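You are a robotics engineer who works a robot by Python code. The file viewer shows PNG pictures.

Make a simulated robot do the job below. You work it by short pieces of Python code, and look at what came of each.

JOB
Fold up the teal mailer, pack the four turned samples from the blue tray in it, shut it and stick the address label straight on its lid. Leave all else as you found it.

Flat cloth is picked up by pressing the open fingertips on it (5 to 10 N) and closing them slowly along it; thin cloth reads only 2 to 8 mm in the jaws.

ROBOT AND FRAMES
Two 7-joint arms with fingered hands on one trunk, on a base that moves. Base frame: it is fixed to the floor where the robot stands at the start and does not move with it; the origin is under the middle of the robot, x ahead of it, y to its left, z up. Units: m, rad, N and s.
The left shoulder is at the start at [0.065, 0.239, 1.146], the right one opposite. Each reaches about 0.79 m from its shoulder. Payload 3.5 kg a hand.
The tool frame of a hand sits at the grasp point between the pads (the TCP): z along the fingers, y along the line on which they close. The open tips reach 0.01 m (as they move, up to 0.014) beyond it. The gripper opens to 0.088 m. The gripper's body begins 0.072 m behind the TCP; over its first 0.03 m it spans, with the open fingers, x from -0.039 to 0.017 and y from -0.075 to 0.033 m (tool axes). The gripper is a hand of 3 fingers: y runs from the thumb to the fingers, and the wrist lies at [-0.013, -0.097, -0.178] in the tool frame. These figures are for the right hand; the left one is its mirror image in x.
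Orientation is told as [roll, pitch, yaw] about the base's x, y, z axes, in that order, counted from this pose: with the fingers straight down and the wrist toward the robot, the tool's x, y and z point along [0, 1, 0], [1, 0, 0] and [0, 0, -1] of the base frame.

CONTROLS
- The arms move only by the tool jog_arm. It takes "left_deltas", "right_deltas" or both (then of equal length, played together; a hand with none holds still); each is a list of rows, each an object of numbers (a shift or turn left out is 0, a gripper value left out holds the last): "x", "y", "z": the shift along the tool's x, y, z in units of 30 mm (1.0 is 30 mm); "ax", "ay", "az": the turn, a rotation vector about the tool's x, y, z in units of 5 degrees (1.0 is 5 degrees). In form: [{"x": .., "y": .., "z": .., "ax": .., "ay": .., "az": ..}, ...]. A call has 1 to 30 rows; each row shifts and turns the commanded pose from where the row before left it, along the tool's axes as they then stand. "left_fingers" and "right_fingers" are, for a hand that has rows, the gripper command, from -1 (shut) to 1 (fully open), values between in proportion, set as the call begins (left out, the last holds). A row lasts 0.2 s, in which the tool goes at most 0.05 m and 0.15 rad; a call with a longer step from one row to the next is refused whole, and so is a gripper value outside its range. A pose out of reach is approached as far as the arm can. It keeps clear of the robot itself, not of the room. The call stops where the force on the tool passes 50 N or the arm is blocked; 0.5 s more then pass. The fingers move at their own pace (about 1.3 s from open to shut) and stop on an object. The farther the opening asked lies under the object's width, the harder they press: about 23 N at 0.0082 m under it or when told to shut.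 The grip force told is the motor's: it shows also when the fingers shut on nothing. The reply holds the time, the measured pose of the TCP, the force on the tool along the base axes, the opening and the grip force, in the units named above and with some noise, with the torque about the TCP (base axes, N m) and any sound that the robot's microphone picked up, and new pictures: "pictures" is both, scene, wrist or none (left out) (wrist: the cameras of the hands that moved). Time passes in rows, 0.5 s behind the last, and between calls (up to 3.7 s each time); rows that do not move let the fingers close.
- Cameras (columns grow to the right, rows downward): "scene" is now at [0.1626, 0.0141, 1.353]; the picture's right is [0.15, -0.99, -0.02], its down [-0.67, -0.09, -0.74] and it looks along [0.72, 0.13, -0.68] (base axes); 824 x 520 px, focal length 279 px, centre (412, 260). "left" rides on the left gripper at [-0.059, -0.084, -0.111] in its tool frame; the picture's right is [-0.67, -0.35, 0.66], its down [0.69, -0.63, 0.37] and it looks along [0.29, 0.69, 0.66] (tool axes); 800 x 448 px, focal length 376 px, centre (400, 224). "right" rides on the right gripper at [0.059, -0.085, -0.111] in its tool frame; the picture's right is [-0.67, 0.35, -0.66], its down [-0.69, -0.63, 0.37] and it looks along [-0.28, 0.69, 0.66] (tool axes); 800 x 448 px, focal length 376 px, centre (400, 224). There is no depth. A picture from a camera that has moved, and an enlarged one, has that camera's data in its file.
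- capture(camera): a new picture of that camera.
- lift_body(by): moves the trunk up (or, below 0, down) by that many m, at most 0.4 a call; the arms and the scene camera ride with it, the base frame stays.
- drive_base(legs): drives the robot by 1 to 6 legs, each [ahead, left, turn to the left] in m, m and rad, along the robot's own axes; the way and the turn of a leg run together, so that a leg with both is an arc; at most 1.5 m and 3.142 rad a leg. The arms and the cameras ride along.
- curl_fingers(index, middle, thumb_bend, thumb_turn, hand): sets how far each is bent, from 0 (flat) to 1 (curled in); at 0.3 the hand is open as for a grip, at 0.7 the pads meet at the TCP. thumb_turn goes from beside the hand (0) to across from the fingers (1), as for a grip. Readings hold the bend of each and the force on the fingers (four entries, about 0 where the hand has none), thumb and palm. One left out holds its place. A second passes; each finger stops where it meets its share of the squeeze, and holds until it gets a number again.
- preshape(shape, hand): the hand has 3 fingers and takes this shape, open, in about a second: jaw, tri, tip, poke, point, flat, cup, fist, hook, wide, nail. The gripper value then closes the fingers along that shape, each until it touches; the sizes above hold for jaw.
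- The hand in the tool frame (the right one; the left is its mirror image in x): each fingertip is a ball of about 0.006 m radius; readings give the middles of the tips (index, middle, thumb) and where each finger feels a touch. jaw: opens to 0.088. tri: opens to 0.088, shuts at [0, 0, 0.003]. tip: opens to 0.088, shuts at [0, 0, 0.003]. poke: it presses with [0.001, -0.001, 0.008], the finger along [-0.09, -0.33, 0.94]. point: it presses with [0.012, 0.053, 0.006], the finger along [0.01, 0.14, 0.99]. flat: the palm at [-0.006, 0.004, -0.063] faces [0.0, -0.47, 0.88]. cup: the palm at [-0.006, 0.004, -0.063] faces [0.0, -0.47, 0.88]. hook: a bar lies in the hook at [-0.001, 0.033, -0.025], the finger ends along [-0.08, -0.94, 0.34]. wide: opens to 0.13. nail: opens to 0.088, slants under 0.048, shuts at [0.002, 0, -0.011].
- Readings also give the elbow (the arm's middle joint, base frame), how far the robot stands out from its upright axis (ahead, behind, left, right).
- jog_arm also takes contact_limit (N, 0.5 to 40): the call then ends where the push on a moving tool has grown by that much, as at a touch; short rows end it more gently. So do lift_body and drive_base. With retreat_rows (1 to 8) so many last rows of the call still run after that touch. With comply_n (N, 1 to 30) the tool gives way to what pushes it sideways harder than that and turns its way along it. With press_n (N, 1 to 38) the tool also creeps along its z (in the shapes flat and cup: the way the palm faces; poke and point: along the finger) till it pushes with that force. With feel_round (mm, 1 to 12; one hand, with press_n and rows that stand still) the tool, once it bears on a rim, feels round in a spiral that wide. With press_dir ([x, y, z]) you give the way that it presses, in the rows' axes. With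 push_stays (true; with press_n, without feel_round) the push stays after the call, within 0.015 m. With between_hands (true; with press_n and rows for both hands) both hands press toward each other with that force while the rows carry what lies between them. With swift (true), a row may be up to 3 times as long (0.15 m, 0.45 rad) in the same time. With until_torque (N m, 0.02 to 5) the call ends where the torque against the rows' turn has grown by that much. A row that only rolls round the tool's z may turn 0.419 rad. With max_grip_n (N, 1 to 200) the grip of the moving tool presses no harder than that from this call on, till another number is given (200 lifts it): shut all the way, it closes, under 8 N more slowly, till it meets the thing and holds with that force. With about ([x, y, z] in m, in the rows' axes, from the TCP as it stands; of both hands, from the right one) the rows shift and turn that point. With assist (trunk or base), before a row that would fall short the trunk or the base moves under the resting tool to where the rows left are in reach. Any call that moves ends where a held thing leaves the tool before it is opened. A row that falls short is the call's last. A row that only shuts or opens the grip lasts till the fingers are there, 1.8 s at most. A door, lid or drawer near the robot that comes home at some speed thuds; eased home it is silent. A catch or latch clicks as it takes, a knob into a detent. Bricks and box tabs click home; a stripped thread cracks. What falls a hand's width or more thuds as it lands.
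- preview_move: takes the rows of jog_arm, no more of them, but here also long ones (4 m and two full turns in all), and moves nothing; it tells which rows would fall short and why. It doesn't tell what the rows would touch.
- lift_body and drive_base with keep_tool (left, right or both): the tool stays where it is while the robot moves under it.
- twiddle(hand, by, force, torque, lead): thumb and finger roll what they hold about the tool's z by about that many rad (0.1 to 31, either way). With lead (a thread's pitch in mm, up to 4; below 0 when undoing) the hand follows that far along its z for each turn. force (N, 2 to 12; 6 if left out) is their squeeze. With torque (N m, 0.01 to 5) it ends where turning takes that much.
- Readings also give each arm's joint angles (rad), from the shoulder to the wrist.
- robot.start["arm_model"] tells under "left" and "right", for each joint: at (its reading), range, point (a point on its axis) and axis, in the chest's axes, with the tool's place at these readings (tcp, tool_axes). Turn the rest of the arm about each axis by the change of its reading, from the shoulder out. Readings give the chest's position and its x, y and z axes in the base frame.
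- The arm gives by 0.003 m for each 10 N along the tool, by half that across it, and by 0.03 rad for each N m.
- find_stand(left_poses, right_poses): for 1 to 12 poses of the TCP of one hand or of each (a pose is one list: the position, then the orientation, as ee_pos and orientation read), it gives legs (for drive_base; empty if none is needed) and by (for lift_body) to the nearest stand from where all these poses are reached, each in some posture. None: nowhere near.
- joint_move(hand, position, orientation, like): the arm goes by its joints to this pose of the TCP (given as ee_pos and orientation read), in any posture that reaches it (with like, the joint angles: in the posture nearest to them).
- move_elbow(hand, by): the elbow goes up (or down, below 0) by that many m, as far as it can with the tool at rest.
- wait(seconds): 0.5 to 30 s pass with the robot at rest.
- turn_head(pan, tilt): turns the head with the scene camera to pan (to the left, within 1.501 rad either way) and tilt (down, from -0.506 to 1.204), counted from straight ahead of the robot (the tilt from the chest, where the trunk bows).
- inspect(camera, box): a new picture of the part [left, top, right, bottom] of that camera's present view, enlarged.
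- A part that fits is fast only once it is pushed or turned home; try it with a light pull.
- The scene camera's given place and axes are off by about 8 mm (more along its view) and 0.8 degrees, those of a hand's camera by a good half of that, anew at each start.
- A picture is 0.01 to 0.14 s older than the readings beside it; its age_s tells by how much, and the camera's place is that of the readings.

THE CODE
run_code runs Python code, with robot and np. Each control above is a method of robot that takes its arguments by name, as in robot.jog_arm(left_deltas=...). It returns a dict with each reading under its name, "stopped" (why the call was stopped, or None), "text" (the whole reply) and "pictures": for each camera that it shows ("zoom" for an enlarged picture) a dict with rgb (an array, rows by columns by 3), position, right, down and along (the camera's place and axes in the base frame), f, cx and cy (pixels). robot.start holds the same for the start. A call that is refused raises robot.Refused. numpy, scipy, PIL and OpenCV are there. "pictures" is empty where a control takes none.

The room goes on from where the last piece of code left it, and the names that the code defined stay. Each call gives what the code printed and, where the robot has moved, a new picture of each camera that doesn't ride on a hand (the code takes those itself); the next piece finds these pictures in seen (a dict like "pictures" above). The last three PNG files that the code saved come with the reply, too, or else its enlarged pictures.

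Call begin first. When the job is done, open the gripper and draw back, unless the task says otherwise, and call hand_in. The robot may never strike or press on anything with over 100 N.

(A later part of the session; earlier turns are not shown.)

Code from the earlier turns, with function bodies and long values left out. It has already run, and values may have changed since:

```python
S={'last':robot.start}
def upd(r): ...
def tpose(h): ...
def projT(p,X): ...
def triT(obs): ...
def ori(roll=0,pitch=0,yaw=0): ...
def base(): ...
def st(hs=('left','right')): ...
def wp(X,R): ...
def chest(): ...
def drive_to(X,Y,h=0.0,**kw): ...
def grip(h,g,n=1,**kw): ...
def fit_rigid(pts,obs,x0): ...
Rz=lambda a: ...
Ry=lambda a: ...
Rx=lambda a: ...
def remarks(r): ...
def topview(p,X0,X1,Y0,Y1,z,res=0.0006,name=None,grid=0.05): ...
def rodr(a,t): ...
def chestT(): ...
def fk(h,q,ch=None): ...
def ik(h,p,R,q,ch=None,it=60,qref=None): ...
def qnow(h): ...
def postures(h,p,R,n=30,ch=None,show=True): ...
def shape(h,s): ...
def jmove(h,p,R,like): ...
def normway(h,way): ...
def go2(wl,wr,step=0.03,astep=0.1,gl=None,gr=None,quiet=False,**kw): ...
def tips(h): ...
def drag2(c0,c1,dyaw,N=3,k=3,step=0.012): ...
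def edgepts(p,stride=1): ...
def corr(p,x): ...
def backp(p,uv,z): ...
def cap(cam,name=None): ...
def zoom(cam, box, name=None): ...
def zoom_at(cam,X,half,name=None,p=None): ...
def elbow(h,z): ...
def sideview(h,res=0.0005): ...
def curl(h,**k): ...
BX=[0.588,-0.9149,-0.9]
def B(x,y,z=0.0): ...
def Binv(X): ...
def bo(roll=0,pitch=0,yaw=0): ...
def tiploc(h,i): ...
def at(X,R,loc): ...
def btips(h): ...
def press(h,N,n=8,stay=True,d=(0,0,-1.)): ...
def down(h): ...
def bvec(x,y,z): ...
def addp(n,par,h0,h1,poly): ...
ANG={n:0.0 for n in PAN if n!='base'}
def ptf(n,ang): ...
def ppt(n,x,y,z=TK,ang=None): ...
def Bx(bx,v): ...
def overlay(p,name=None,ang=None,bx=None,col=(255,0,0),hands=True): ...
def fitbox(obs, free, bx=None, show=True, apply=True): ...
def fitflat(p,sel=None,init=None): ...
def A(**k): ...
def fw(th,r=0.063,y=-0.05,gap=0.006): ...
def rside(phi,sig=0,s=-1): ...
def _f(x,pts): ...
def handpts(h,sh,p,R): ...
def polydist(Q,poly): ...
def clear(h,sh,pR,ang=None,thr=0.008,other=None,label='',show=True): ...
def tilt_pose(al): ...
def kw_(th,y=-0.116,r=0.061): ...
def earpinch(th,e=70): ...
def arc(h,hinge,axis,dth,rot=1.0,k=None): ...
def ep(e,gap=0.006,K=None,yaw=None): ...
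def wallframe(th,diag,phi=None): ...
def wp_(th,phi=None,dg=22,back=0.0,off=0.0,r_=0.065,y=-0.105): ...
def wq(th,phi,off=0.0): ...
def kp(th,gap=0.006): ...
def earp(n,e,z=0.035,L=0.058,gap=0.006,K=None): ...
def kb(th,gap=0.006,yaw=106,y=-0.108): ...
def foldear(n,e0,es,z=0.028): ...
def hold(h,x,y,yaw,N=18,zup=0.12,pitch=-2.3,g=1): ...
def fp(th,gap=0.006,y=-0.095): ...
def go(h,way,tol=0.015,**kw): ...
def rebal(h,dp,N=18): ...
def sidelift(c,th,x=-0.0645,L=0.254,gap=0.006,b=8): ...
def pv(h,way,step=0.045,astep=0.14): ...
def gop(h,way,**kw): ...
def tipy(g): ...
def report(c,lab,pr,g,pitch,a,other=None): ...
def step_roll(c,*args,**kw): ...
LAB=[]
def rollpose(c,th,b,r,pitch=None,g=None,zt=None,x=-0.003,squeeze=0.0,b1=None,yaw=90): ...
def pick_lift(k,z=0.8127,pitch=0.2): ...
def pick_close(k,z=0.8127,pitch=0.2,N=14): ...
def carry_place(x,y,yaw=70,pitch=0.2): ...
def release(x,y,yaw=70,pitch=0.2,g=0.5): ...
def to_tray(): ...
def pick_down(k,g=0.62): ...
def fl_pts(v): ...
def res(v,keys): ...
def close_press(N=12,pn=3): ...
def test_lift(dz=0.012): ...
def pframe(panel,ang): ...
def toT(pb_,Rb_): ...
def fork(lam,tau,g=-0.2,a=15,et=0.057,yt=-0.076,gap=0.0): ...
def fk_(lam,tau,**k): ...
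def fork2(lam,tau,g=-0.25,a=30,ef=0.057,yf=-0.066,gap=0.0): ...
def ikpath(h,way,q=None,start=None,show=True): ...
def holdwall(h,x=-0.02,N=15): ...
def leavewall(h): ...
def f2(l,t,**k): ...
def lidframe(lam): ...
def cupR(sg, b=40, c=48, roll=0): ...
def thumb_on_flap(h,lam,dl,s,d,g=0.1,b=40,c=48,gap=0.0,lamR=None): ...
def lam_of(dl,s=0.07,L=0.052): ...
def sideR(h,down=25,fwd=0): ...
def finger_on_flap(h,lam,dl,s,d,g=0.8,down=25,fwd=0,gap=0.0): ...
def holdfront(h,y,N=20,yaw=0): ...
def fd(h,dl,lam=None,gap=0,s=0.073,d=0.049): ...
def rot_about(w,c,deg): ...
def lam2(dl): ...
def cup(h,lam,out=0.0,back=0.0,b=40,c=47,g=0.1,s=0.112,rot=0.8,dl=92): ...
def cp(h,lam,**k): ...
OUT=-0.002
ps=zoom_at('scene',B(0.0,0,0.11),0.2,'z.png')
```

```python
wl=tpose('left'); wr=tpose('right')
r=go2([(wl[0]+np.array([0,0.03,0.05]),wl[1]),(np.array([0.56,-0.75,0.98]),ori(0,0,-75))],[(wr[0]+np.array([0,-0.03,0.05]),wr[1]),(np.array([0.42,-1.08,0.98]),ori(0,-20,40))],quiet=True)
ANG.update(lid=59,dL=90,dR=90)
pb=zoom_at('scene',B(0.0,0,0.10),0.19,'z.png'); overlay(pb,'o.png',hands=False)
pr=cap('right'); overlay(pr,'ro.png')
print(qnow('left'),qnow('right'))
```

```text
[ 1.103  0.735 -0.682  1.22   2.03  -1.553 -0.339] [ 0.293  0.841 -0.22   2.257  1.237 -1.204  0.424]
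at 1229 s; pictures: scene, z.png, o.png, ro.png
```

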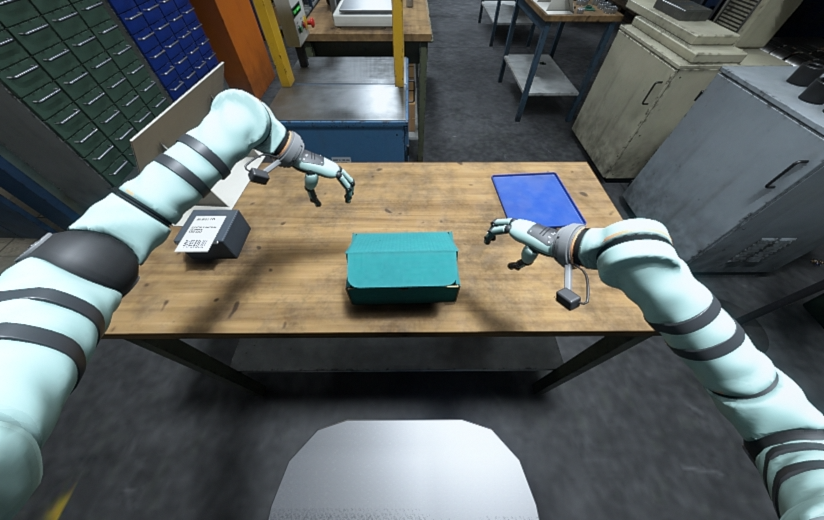

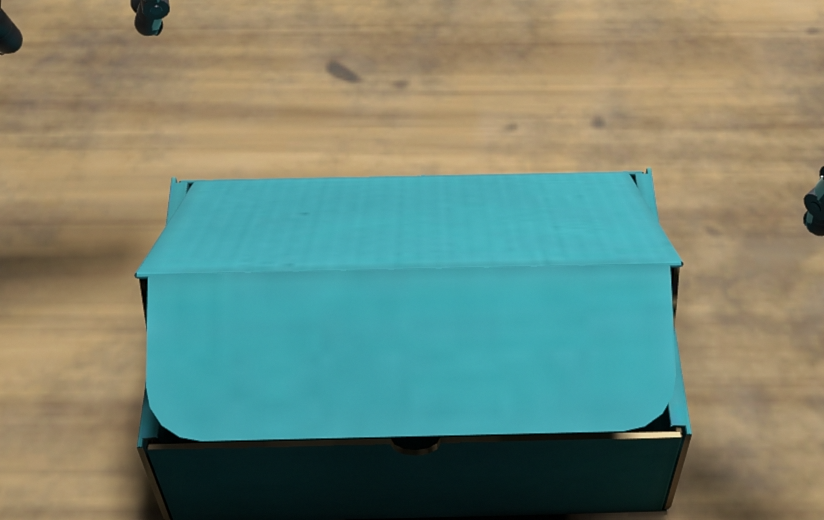

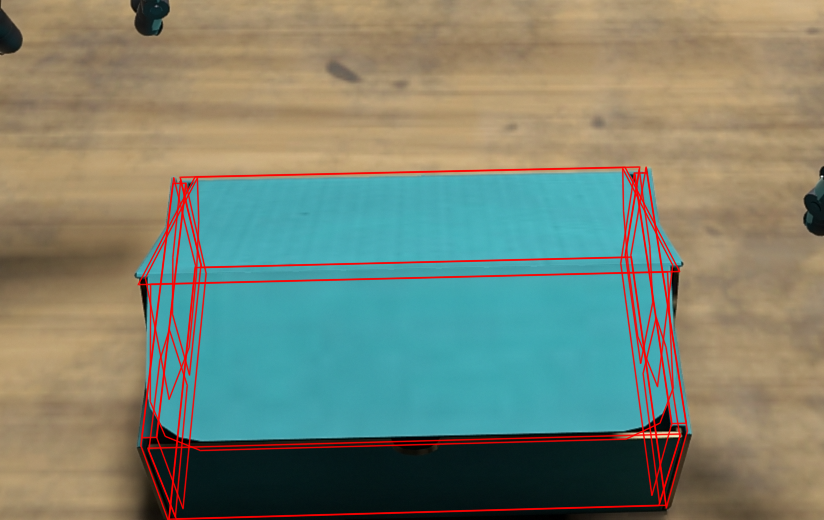

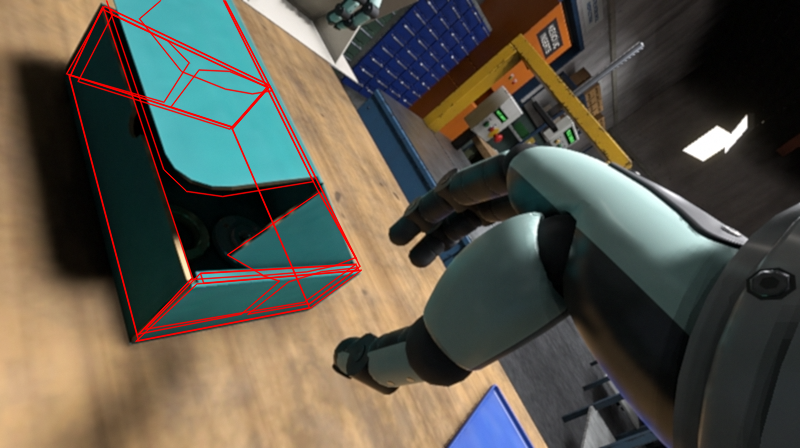

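```python
ANG.update(lid=57.5,tuck=60)
Rfen=Rz(BX[2])@Ry(14)@ori(0,0,-87.1)
wf=(B(0.0775+0.00135+0.0062+0.004,0.03,0.055),Rfen)
clear('left',0.9,wf,ANG,thr=0.008)
print([(np.round(Binv(wf[0]+wf[1]@np.array(t)),4)) for t in [(-0.005,tipy(0.9),0.0025),(0.009,tipy(0.9),0.003),(0,-tipy(0.9),0.002)]])
def tuckpose(lam,tau,e=0.047,g=0.1,pit=42,yaw=20,gap=0.0,y=0.0):
    o,M=pframe('tuck',A(lid=lam,tuck=tau))
    tp=o+M@np.array([0.3035+e,y,-0.0062-gap])
    R=Ry(-pit)@ori(0,0,yaw); thb=np.array([0,-tipy(g),0.002])
    return toT(tp-R@thb,R)
for yaw in (0,25):
  print('yaw',yaw)
  way=[]
  for lam,tau in [(57.5,60),(57.5,80),(58,104),(64,104),(68,104)]:
    w=tuckpose(lam,tau,yaw=yaw); way.append(w); print(lam,tau,end=''); clear('right',0.1,w,A(lid=lam,tuck=tau),thr=0.008,other=(0.9,wf))
  ikpath('right',way[:1]+way[-1:])
```

```text
left K/idx0:7 K/idx1:1 K/idx2:1 K/thb1:2 K/thb2:1 lid/idx0:7 lid/idx1:3 lid/idx2:8 lid/thb1:3 lid/thb2:5
[array([ 0.0859, -0.018 ,  0.0532]), array([ 0.0994, -0.0173,  0.0493]), array([0.0862, 0.0777, 0.0536])]
yaw 0
57.5 60 right tuck/thb2:0
57.5 80 right lid/idx2:5 lid/mid2:6 tuck/idx2:5 tuck/mid2:6 tuck/thb2:0
58 104 right lid/idx1:5 lid/idx2:3 lid/mid2:3 tuck/thb2:0
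64 104 right lid/idx1:4 lid/idx2:1 lid/mid2:1 tuck/thb2:0
68 104 right F/thb2:6 lid/idx1:3 lid/idx2:-1 lid/mid2:-1 tuck/thb2:0
   [ 0.2  -0.01 -0.82  2.07 -0.53 -1.36  1.19] err 0.0000 margin 0.16 elbow [ 0.07 -1.12  0.9 ]
   [ 0.22  0.06 -0.84  1.9  -0.62 -1.25  1.36] err 0.0000 margin 0.42 elbow [ 0.07 -1.14  0.9 ]
yaw 25
57.5 60 right tuck/thb2:0
57.5 80 right lid/idx1:4 lid/idx2:-2 lid/mid2:4 tuck/idx1:4 tuck/idx2:-2 tuck/mid2:4 tuck/thb2:0
58 104 right lid/idx0:7 lid/idx1:-3 lid/idx2:-5 lid/mid2:1 tuck/idx0:7 tuck/idx1:0 tuck/idx2:4 tuck/thb2:0
64 104 right lid/idx0:5 lid/idx1:-4 lid/idx2:-6 lid/mid2:-1 tuck/idx0:5 tuck/idx1:2 tuck/thb2:0
68 104 right F/thb2:6 lid/idx0:5 lid/idx1:-5 lid/idx2:-7 lid/mid1:7 lid/mid2:-2 tuck/idx0:5 tuck/idx1:4 tuck/thb2:0
   [ 0.26  0.11 -0.8   2.13 -0.23 -1.24  0.72] err 0.0000 margin 0.18 elbow [ 0.09 -1.15  0.91]
   [ 0.26  0.16 -0.82  1.96 -0.37 -1.06  0.84] err 0.0000 margin 0.43 elbow [ 0.09 -1.17  0.91]
at 1229 s; pictures: none, as the robot has not moved
```

```python
wl=tpose('left'); wr=tpose('right')
r=robot.drive_base(legs=[[0.0,-0.02,-0.22]],keep_tool='both'); upd(r); print(r['stopped']); chest(); st()
wf=(B(0.0775+0.00135+0.0062+0.0045,0.03,0.053),Rfen)
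up=np.array([0.012,0,0.075])
way=[(wf[0]+up,Rfen),(wf[0]+np.array([0.008,0,0]),Rfen),wf]
print(pv('left',way)); ikpath('left',way)
w0=tuckpose(57.5,60,yaw=0,gap=0.02)
print(pv('right',[w0,tuckpose(58,104,yaw=0),tuckpose(68,104,yaw=0)])); ikpath('right',[w0,tuckpose(58,104,yaw=0),tuckpose(68,104,yaw=0)])
```

```text
None
chest [-0.0255 -0.9218  1.2014] bow 5.0 travel [-0.278, 0.177] base [-0.02   -0.9229 -0.226 ] out [0.573, 0.263, 0.547, 0.457] elbows [ 0.2987 -0.512   1.1263] [ 0.0964 -1.347   0.9963]
t=1231.3 stopped=None
 left: p=[ 0.5609 -0.7483  0.981 ] o=[ -0.1   0.1 -75.1] F=[-0.3  0.3 -0.6] open=0.0478 g=0.1 ff=[0.0, 0.0, 0.0, 0.0, 0.0, 0.1]
 right: p=[ 0.4184 -1.081   0.9793] o=[ -0.4 -20.1  40.1] F=[ 0.5 -0.5 -0.8] open=0.0478 g=0.0 ff=[0.1, 0.1, 0.0, 0.0, 0.0, 0.1]
True
   [ 1.12  0.52 -0.42  0.72  2.04 -1.88 -0.43] err 0.0000 margin 0.68 elbow [ 0.36 -0.68  1.1 ]
   [ 1.11  0.41 -0.38  0.45  1.9  -1.74 -0.71] err 0.0000 margin 0.42 elbow [ 0.36 -0.71  1.09]
   [ 1.04  0.44 -0.37  0.6   1.9  -1.75 -0.62] err 0.0000 margin 0.57 elbow [ 0.35 -0.69  1.07]
True
   [ 0.46 -0.06 -1.02  1.93 -0.36 -1.5   1.33] err 0.0000 margin 0.34 elbow [ 0.08 -1.14  0.92]
   [ 0.52 -0.02 -1.03  1.74 -0.41 -1.37  1.47] err 0.0000 margin 0.36 elbow [ 0.1  -1.15  0.93]
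   [ 0.5   0.01 -1.07  1.69 -0.47 -1.34  1.55] err 0.0000 margin 0.40 elbow [ 0.1  -1.16  0.93]
at 1231 s; pictures: scene
```

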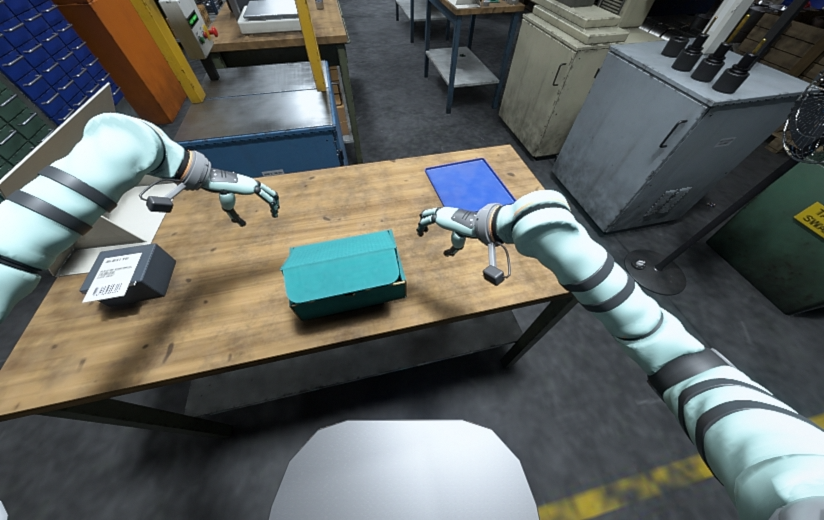

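```python
r=robot.turn_head(pan=0.25,tilt=0.85); upd(r)
go('left',way[:1],grip=0.9,quiet=True)
r=go('left',way[1:],step=0.008,contact_limit=2.5)
print(btips('left'))
def tp_(l,t,**k): return tuckpose(l,t,yaw=0,**k)
gop('right',[(w0[0]+np.array([-0.01,-0.06,0.02]),w0[1]),w0],quiet=True)
print(qnow('right'))
r=go('right',[tp_(57.5,60,gap=0.002)],step=0.006)
for t in (70,80,90,98):
    r=go('right',[tp_(57.5,t)],step=0.004); print('   left',S['last']['left_finger forces'])
pr=cap('right','r.png'); overlay(pr,'ro.png',ang=A(lid=57.5,tuck=98))
ps=zoom_at('scene',B(-0.04,0,0.10),0.16,'z.png')
```

```text
t=1237.8 stopped=None
 left: p=[ 0.5771 -0.8662  0.8537] o=[-13.9   0.7 -85.8] F=[0.  0.4 0.5] open=0.0802 g=0.0 ff=[0.0, 0.0, 0.0, 0.1, 0.0, 0.0]
[[ 0.0874 -0.0172  0.0509]
 [ 0.1008 -0.0174  0.0458]
 [ 0.0868  0.0778  0.0512]]
[ 0.476 -0.047 -1.042  1.934 -0.344 -1.534  1.367]
t=1242.2 stopped=None
 right: p=[ 0.4121 -0.901   0.9681] o=[ -0.1 -41.9   1.3] F=[-0.7  0.2  0.3] open=0.0477 g=0.1 ff=[0.0, 0.0, 0.0, 0.0, 0.9, 0.0]
t=1243.1 stopped=None
 right: p=[ 0.4147 -0.8997  0.9591] o=[ -0.1 -42.    1.3] F=[0.1 0.5 0.9] open=0.0481 g=0.1 ff=[0.0, 0.0, 0.0, 0.0, 1.4, 0.0]
   left [0.0, 0.1, 0.0, 0.1, 0.0, 0.0]
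t=1244.2 stopped=None
 right: p=[ 0.4225 -0.8971  0.9531] o=[ -0.2 -41.9   1.4] F=[-2.6 -1.3  1.7] open=0.0515 g=0.0 ff=[0.1, 0.0, 0.0, 0.1, 2.5, 0.0]
   left [0.1, 0.0, 0.0, 0.1, 0.1, 0.1]
t=1245.1 stopped=None
 right: p=[ 0.4262 -0.8998  0.9449] o=[  0.5 -41.7   1. ] F=[-1.3  0.   2.5] open=0.0489 g=0.1 ff=[0.0, 0.0, 0.0, 0.0, 3.6, 0.0]
   left [0.0, 0.0, 0.0, 0.1, 0.0, 0.1]
t=1246.0 stopped=None
 right: p=[ 0.4315 -0.8983  0.9404] o=[ -0.2 -42.2   1.4] F=[-3.  -0.3  1.6] open=0.0471 g=0.1 ff=[0.0, 0.0, 0.1, 0.0, 3.4, 0.0]
   left [0.5, 0.0, 0.0, 0.0, 0.6, 0.0]
at 1246 s; pictures: scene, r.png, ro.png, z.png
```

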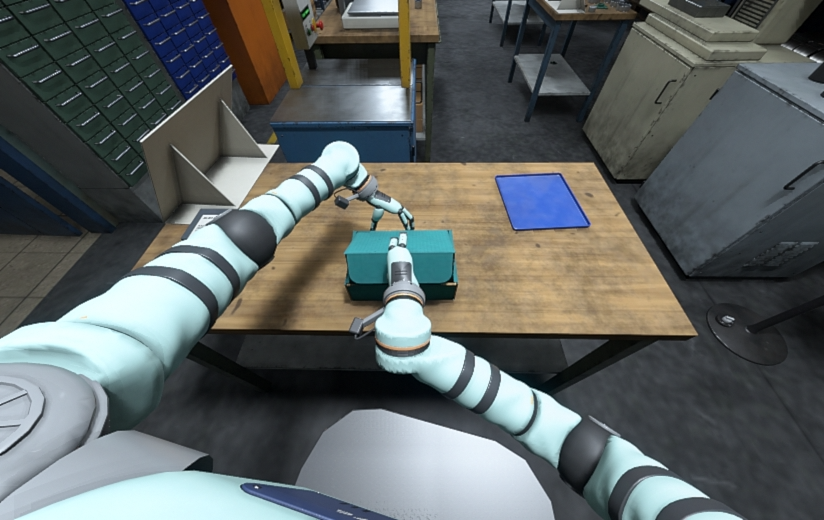

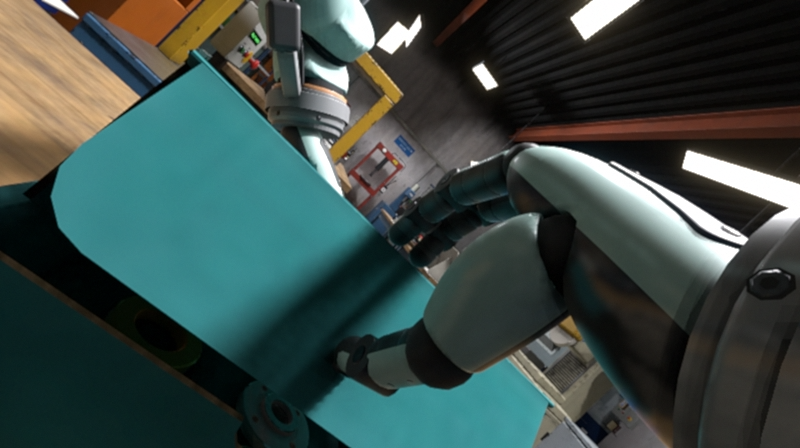

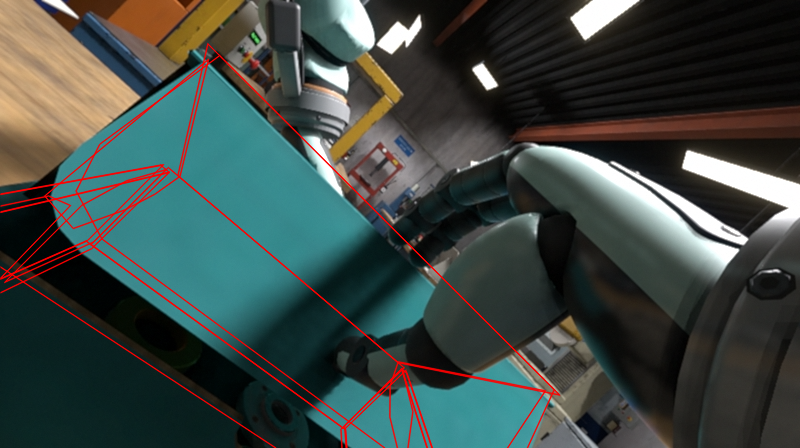

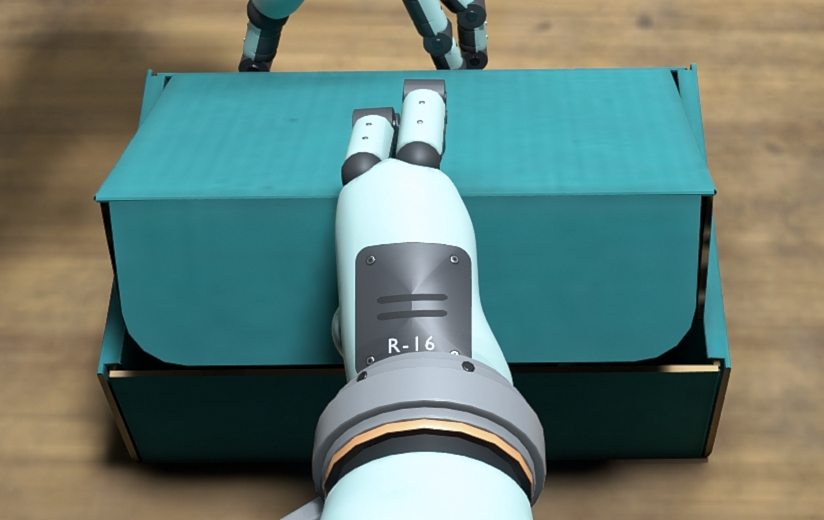

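```python
obs=[(ps,'base',-0.0775,0.121,135,459),(ps,'base',-0.0775,-0.121,709,458),(ps,'F',-0.1512,0.1175,103,376),(ps,'F',-0.1512,-0.1175,724,370),
 (ps,'lid',0.3035,0.111,95,199),(ps,'lid',0.3035,-0.111,716,192),(ps,'tuck',0.371,0.085,168,364),(ps,'tuck',0.371,-0.085,650,360),(ps,'oL',0.079,0.1935,148,70),(ps,'oR',0.079,-0.1935,696,66),
 (pr,'lid',0.3035,0.111,197,51),(pr,'lid',0.3035,-0.111,549,403),(pr,'tuck',0.371,0.085,78,252)]
ANG.update(lid=59,tuck=95)
fitbox(obs,['pose','lid','tuck','F'])
overlay(pr,'ro.png'); overlay(ps,'so.png')
print('tip outer',ppt('tuck',0.371,0,0),'wall inner top',ppt('F',-0.1512,0,0.0027), btips('right'),btips('left'))
```

```text
box [ 0.492  -0.8976  0.9262] {'lid': np.float64(60.2), 'tuck': np.float64(90.0), 'F': np.float64(87.7)} res [  1   1  -3  -2   5   0  -6   1  -2  -1   0   0  14   1 -12   1   3   2  -4   0  -3   4   2   1   6  -2]
tip outer [-0.0887  0.      0.0943] wall inner top [-0.0791  0.      0.075 ] [[-0.0356  0.0061  0.1568]
 [-0.0362 -0.0086  0.1576]
 [-0.0819  0.0001  0.1172]] [[ 0.0833 -0.0171  0.0504]
 [ 0.0967 -0.0172  0.0453]
 [ 0.0839  0.0777  0.0509]]
at 1246 s; pictures: ro.png, so.png
```

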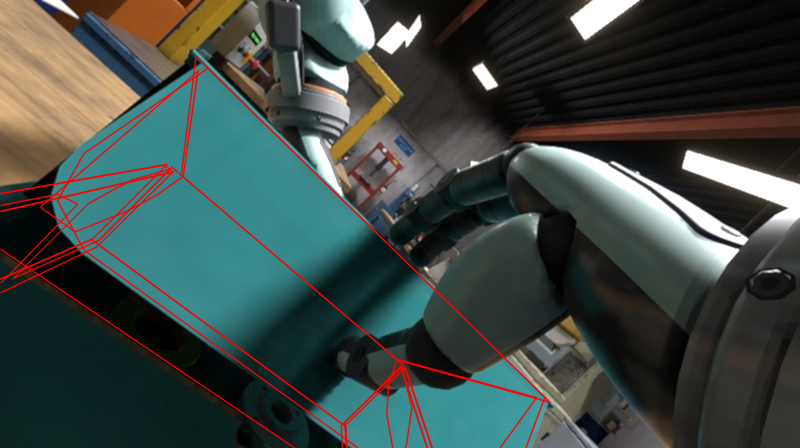

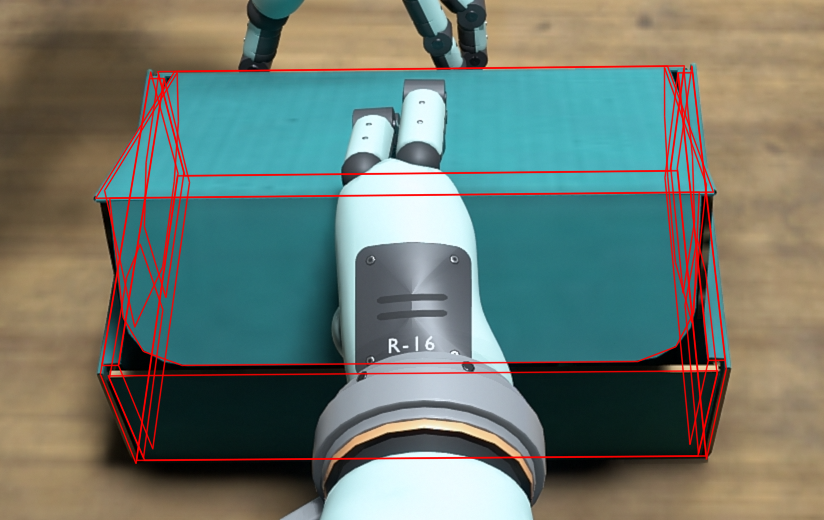

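```python
def both(lam,tau,e=0.044,lgap=0.0):
    o,M=lidframe(lam); best=None
    for pit in np.arange(20,60,0.25):
        w=tuckpose(lam,tau,e=e,pit=pit,yaw=0)
        f=Binv(w[0]+w[1]@np.array([0.005,tipy(0.1),0.0025])); q=M.T@(f-o)
        err=abs(q[2]+0.0074+lgap)
        if best is None or err<best[0]: best=(err,pit,w,q)
    both.info=(best[1],best[3].round(4)); return best[2]
for l,t in [(60.2,97),(60.2,103),(64,103),(68,103)]:
    both(l,t); print(l,t,both.info, ppt('tuck',0.371,0,0,A(lid=l,tuck=t)))
r=go('right',[both(60.2,97,lgap=0.002)],step=0.003)
r=go('right',[both(60.4,103)],step=0.003); print('   left',S['last']['left_finger forces'])
pr=cap('right'); overlay(pr,'ro.png',ang=A(lid=60.4,tuck=103))
ps=zoom_at('scene',B(-0.04,0,0.10),0.16,'z.png'); overlay(ps,'so.png',ang=A(lid=60.4,tuck=103))
```

```text
60.2 97 (np.float64(29.5), array([ 0.1239,  0.005 , -0.0074])) [-0.0814  0.      0.0905]
60.2 103 (np.float64(29.5), array([ 0.1192,  0.005 , -0.0074])) [-0.0748  0.      0.0879]
64 103 (np.float64(33.25), array([ 0.1192,  0.005 , -0.0074])) [-0.0753  0.      0.0777]
68 103 (np.float64(37.25), array([ 0.1192,  0.005 , -0.0074])) [-0.0752  0.      0.067 ]
t=1247.3 stopped=None
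 right: p=[ 0.4393 -0.8988  0.935 ] o=[  0.1 -33.4   0.8] F=[-2.5 -0.1  1.7] open=0.0489 g=0.1 ff=[0.0, 0.0, 0.1, 0.0, 3.7, 0.1]
t=1248.3 stopped=None
 right: p=[ 0.4431 -0.8977  0.9285] o=[  0.3 -30.1   0.5] F=[-2.3 -0.1  2.4] open=0.0483 g=0.0 ff=[0.0, 0.0, 0.0, 0.0, 4.1, 0.1]
   left [0.4, 0.0, 0.0, 0.0, 2.0, 0.0]
at 1249 s; pictures: scene, ro.png, z.png, so.png
```

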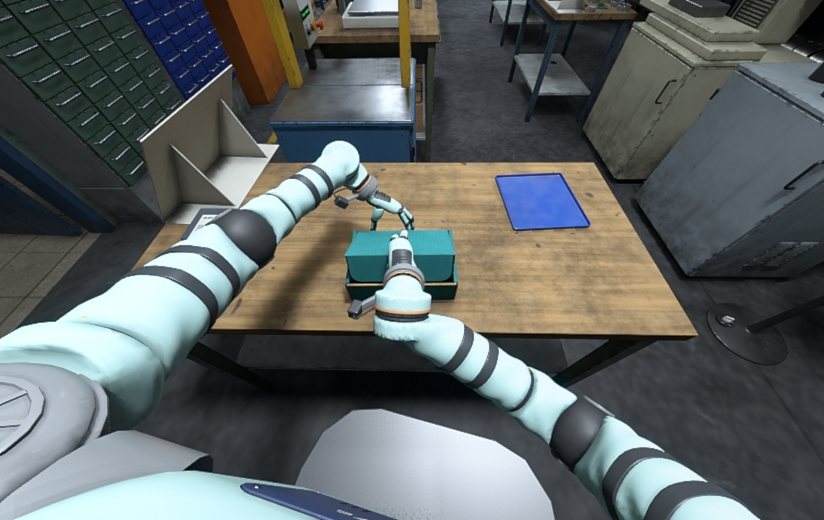

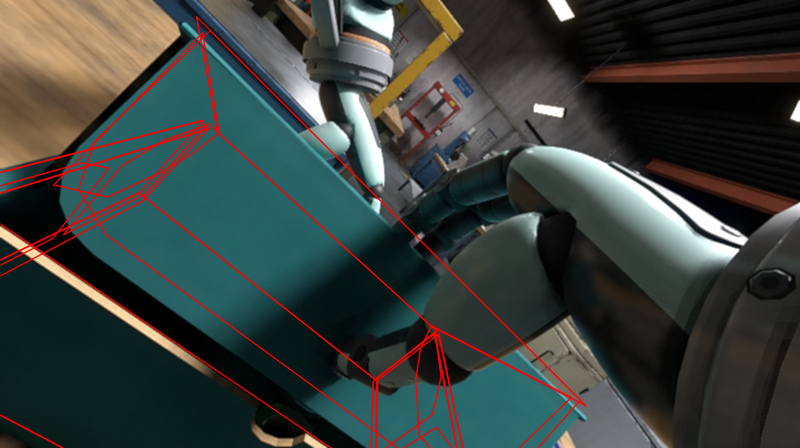

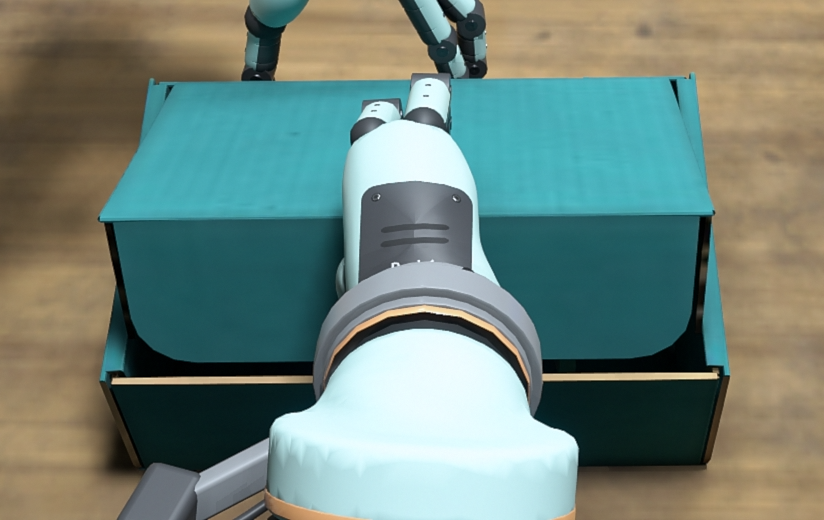

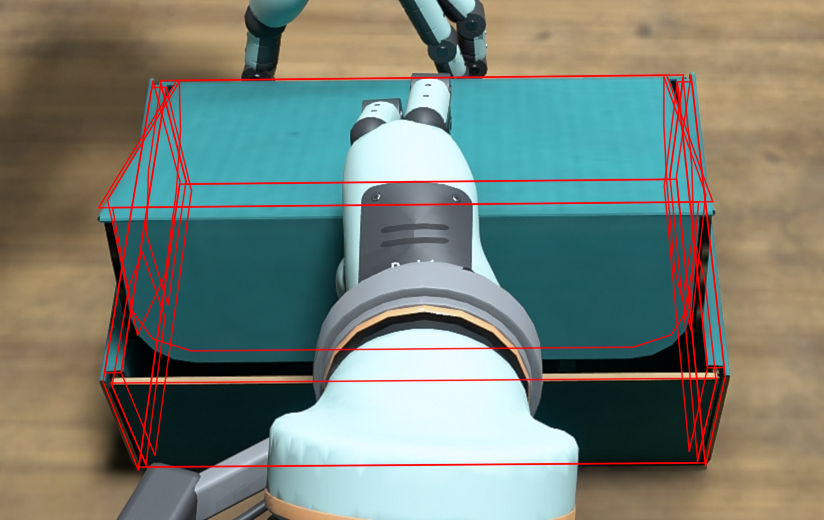

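```python
obs=[(ps,'base',-0.0775,0.121,138,465),(ps,'base',-0.0775,-0.121,707,463),(ps,'F',-0.1512,0.1175,106,382),(ps,'F',-0.1512,-0.1175,723,377),
 (ps,'lid',0.3035,0.113,99,219),(ps,'lid',0.3035,-0.113,714,213),(ps,'tuck',0.371,0.085,190,361),(ps,'tuck',0.371,-0.085,636,358),(ps,'oL',0.079,0.1935,151,79),(ps,'oR',0.079,-0.1935,695,74),
 (pr,'lid',0.3035,0.113,184,23),(pr,'lid',0.3035,-0.113,586,418),(pr,'tuck',0.371,0.085,97,255)]
ANG.update(lid=62,tuck=102)
fitbox(obs,['lid','tuck'])
tip=ppt('tuck',0.371,0,0); print('tip outer',tip,'wall inner top',ppt('F',-0.1512,0,0.0027))
if tip[0]>-0.0775:
    for l in (62.5,64.5,66.5,68.5):
        r=go('right',[both(l,103)],step=0.003); print('   left',S['last']['left_finger forces'])
        if sum(S['last']['right_finger forces'][:2])>4: break
    pr=cap('right','r.png')
    ps=zoom_at('scene',B(-0.04,0,0.10),0.16,'z.png')
```

```text
box [ 0.492  -0.8976  0.9262] {'lid': np.float64(62.1), 'tuck': np.float64(101.2)} res [ 1  2 -2  0  5  1 -6  1 -7  0  6  0  2  0 -3  0  2  2 -4  1 -7 -6 -1 -1 -3 -9]
tip outer [-0.0772  0.      0.0836] wall inner top [-0.0791  0.      0.075 ]
t=1251.7 stopped=None
 right: p=[ 0.4427 -0.8988  0.9253] o=[ -0.1 -31.5   1.1] F=[-2.2 -0.   2.4] open=0.0471 g=0.3 ff=[0.0, 0.0, 0.0, 0.0, 2.9, 0.0]
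   left [0.8, 0.0, 0.0, 0.1, 1.8, 0.0]
t=1252.7 stopped=None
 right: p=[ 0.4392 -0.8983  0.9199] o=[ -0.2 -33.7   1.2] F=[-1.3  0.5  0.5] open=0.0482 g=0.1 ff=[0.0, 0.0, 0.0, 0.0, 2.6, 0.1]
   left [0.7, 0.0, 0.1, 0.1, 1.9, 0.1]
t=1253.7 stopped=None
 right: p=[ 0.4387 -0.8991  0.914 ] o=[  0.2 -35.8   0.8] F=[-2.6 -0.1  2.1] open=0.0513 g=0.1 ff=[0.0, 0.1, 0.1, 0.1, 3.0, 0.0]
   left [1.0, 0.0, 0.1, 0.0, 2.0, 0.0]
t=1254.7 stopped=None
 right: p=[ 0.4372 -0.8987  0.9116] o=[ -0.1 -37.8   1. ] F=[-2.4 -1.1  1.3] open=0.0477 g=0.1 ff=[0.0, 0.2, 0.0, 0.1, 2.3, 0.1]
   left [0.7, 0.0, 0.0, 0.0, 2.1, 0.2]
at 1255 s; pictures: scene, r.png, z.png
```

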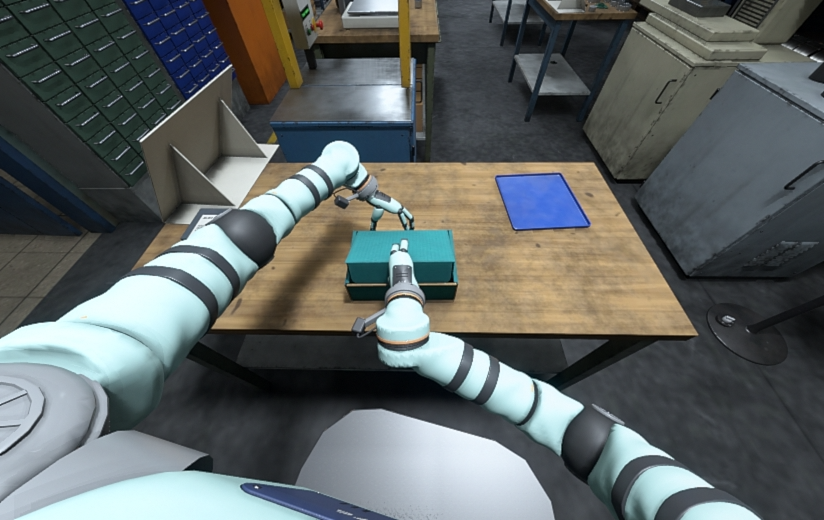

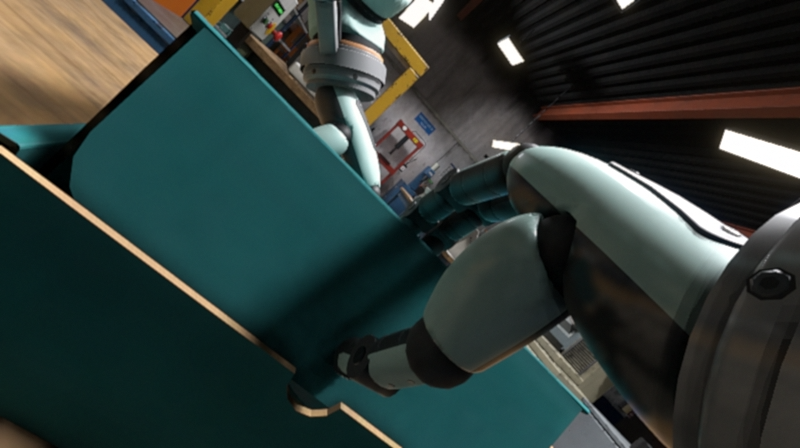

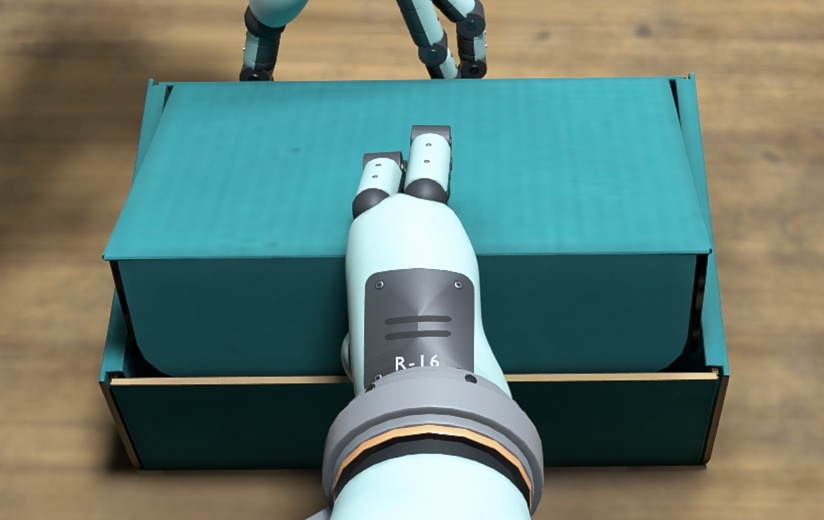

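```python
r=go('right',[both(70.5,102)],step=0.003,quiet=True)
def lidpush(lam,pit,s=0.119,y=0.005,lgap=0.0):
    o,M=lidframe(lam); tp=o+M@np.array([s,y,-0.0074-lgap]); R=Ry(-pit)@ori(0,0,0)
    return toT(tp-R@np.array([0.005,tipy(0.1),0.0025]),R)
for pit in (32,24,16):
    r=go('right',[lidpush(70.5,pit,lgap=0.001)],step=0.004,tol=1,quiet=pit>16)
clear('right',0.1,lidpush(90,14),A(lid=90,tuck=90),thr=0.008)
for l in (74,78,82,85):
    r=go('right',[lidpush(l,15,lgap=0.001)],step=0.004,tol=1)
    if sum(S['last']['right_finger forces'][:2])>7: break
pr=cap('right','r.png')
ps=zoom_at('scene',B(-0.04,0,0.08),0.16,'z.png')
```

```text
t=1260.6 stopped=None
 right: p=[ 0.4307 -0.8992  0.9191] o=[ -0.1 -16.1   1.2] F=[0.1 0.1 0.5] open=0.049 g=0.1 ff=[0.0, 0.4, 0.1, 0.0, 0.0, 0.1]
 right lid/idx1:7 lid/idx2:-0 lid/mid2:-0
t=1261.5 stopped=None
 right: p=[ 0.4311 -0.8987  0.9121] o=[ -0.3 -15.4   1.1] F=[-0.2 -1.8  3.3] open=0.049 g=0.2 ff=[0.1, 2.8, 0.1, 0.1, 0.1, 0.0]
t=1262.6 stopped=None
 right: p=[ 0.4269 -0.8981  0.9034] o=[  0.2 -15.    1. ] F=[ 1.  -0.5  1.8] open=0.049 g=0.0 ff=[0.0, 1.9, 0.1, 0.1, 0.0, 0.0]
t=1263.6 stopped=None
 right: p=[ 0.4241 -0.8988  0.8974] o=[  0.1 -15.1   0.6] F=[2.  0.4 1.8] open=0.0487 g=0.1 ff=[0.0, 2.2, 0.1, 0.1, 0.1, 0.0]
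t=1264.5 stopped=None
 right: p=[ 0.4207 -0.898   0.8903] o=[  0.1 -14.6   0.7] F=[0.4 0.8 1.7] open=0.0486 g=0.1 ff=[0.0, 2.0, 0.0, 0.1, 0.1, 0.1]
at 1265 s; pictures: scene, r.png, z.png
```

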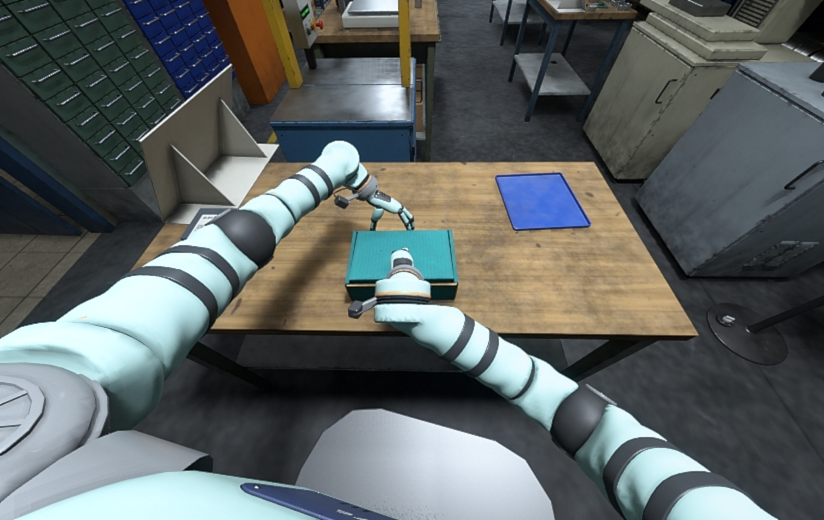

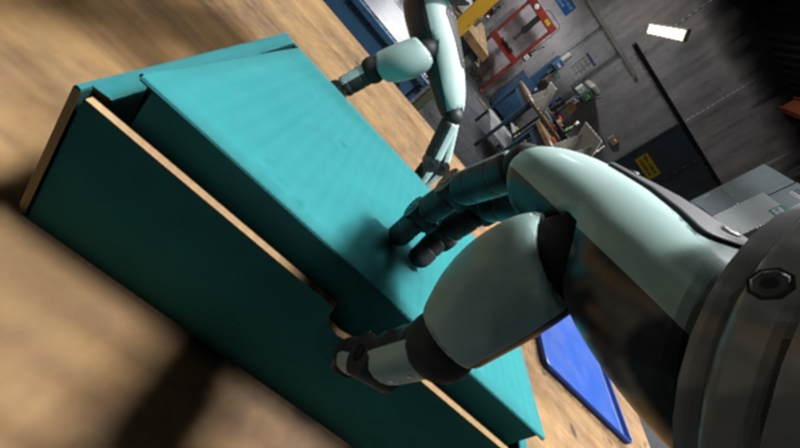

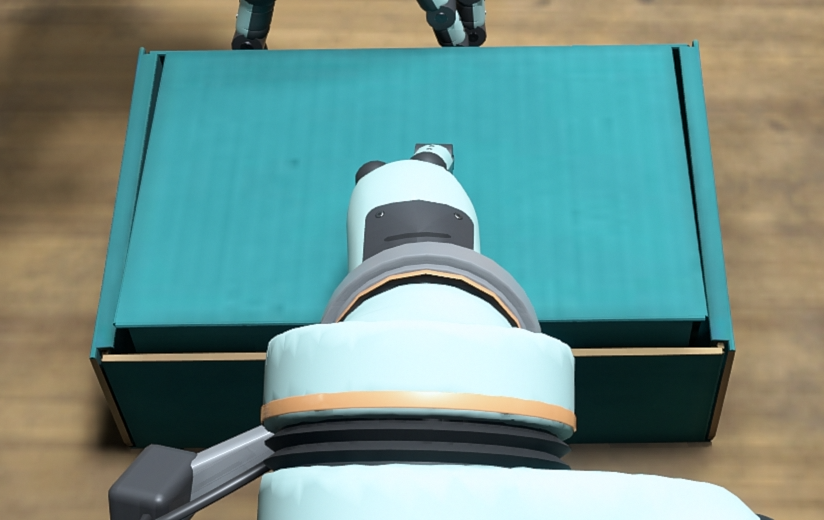

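```python
r=go('right',[lidpush(l,15,lgap=0.001) for l in (88,91,93.5)],step=0.002,contact_limit=4)
print(btips('right')); print([l for l in r['text'].split('\n') if 'sound' in l or 'hear' in l or 'click' in l])
r=robot.wait(seconds=2); upd(r); st(['right']); print(S['last']['right_mean force'])
pr=cap('right','r1.png')
p,R=tpose('right')
r=go('right',[(p+np.array([0,0,0.025]),R)],step=0.004)
r=robot.wait(seconds=2); upd(r)
pr=cap('right','r.png')
ps=zoom_at('scene',B(-0.04,0,0.08),0.16,'z.png')
```

```text
>> stopped in row 11 (right hand): the force on the tool changed by as much as was asked; the commanded pose now lies on the row's line, as far along as the tool got
t=1270.1 stopped=stopped in row 11 (right hand): the force on the tool changed by as much as was asked; the commanded pose now lies on the row's line, as far along as the tool got
 right: p=[ 0.4222 -0.8997  0.8743] o=[ -0.1 -15.1   1.1] F=[ 0.2 -1.4  2.7] open=0.049 g=0.1 ff=[0.1, 2.2, 0.0, 0.0, 0.0, 0.0]
[[-0.0401  0.0043  0.0778]
 [-0.0391 -0.0104  0.0783]
 [-0.0988 -0.0011  0.0626]]
[]
t=1272.1 stopped=None
 right: p=[ 0.4222 -0.8993  0.8744] o=[ -0.1 -15.1   1.1] F=[ 0.8 -0.1  2.1] open=0.049 g=0.1 ff=[0.1, 2.6, 0.0, 0.0, 0.0, 0.0]
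[1.01, 0.12, 2.68]
t=1274.3 stopped=None
 right: p=[ 0.4221 -0.8993  0.8976] o=[ -0.1 -14.9   1. ] F=[ 0.1 -0.3  0.3] open=0.0488 g=0.1 ff=[0.0, 0.0, 0.0, 0.0, 0.0, 0.1]
at 1277 s; pictures: scene, r1.png, r.png, z.png
```

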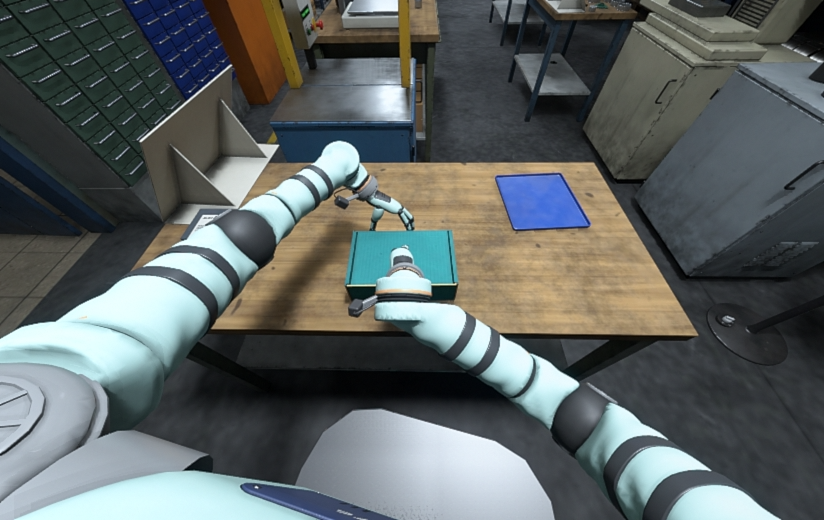

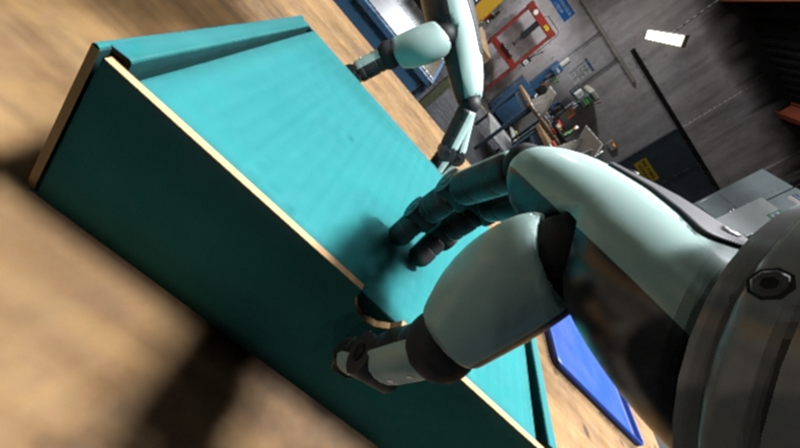

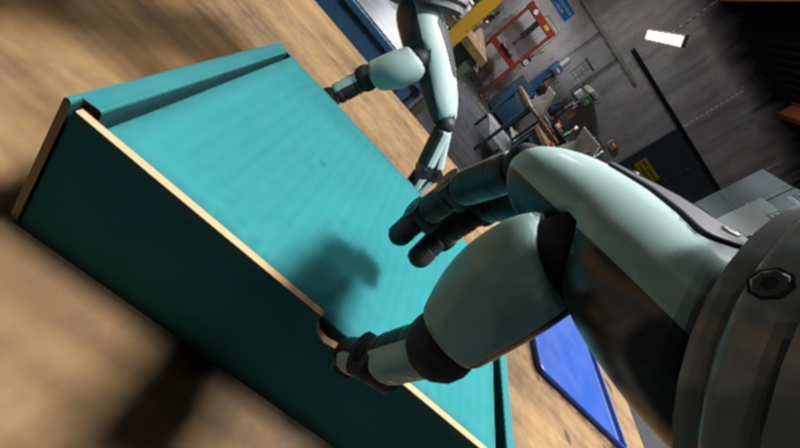

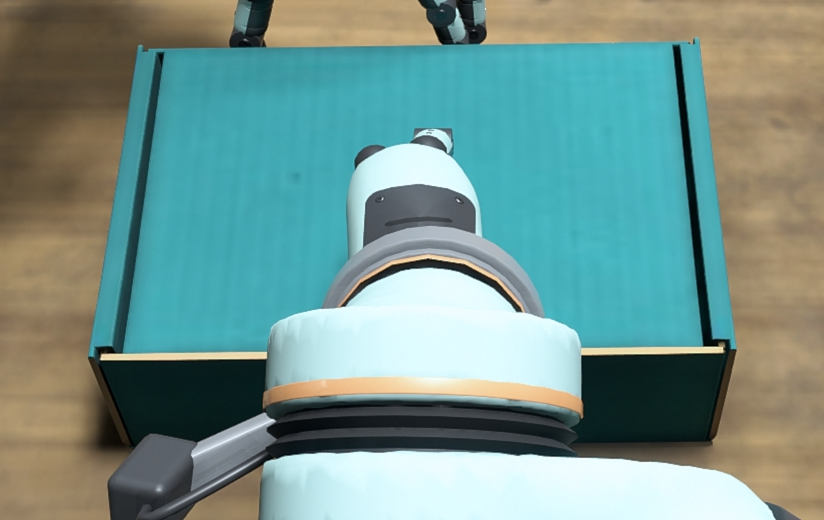

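```python
ANG.update(lid=91,tuck=89)
wl=tpose('left')
gop('left',[(wl[0]+np.array([0.006,0,0.0]),wl[1]),(wl[0]+np.array([0.01,0,0.08]),wl[1]),(np.array([0.50,-0.68,0.99]),ori(0,0,-50))],quiet=True)
wr=tpose('right')
gop('right',[(wr[0]+np.array([0,0,0.04]),wr[1]),(np.array([0.42,-1.12,0.97]),ori(0,-10,20))],quiet=True)
print(qnow('left'),qnow('right'))
pb=zoom_at('scene',B(0.0,0,0.06),0.16,'z.png')
print(LAB)
r=robot.turn_head(pan=0.95,tilt=0.7); upd(r)
pd=zoom_at('scene',np.array([0.57,-0.405,0.86]),0.11,'d.png')
```

```text
[ 0.41   1.466 -0.335  1.916  1.888 -1.094  0.106] [ 0.695  0.714 -0.597  2.105  1.082 -1.497  0.942]
[array([ 0.5079, -0.3683,  0.8767]), array([ 0.5078, -0.4447,  0.8767]), array([ 0.6214, -0.4451,  0.8777]), array([ 0.6229, -0.3676,  0.8766])]
at 1287 s; pictures: scene, z.png, d.png
```

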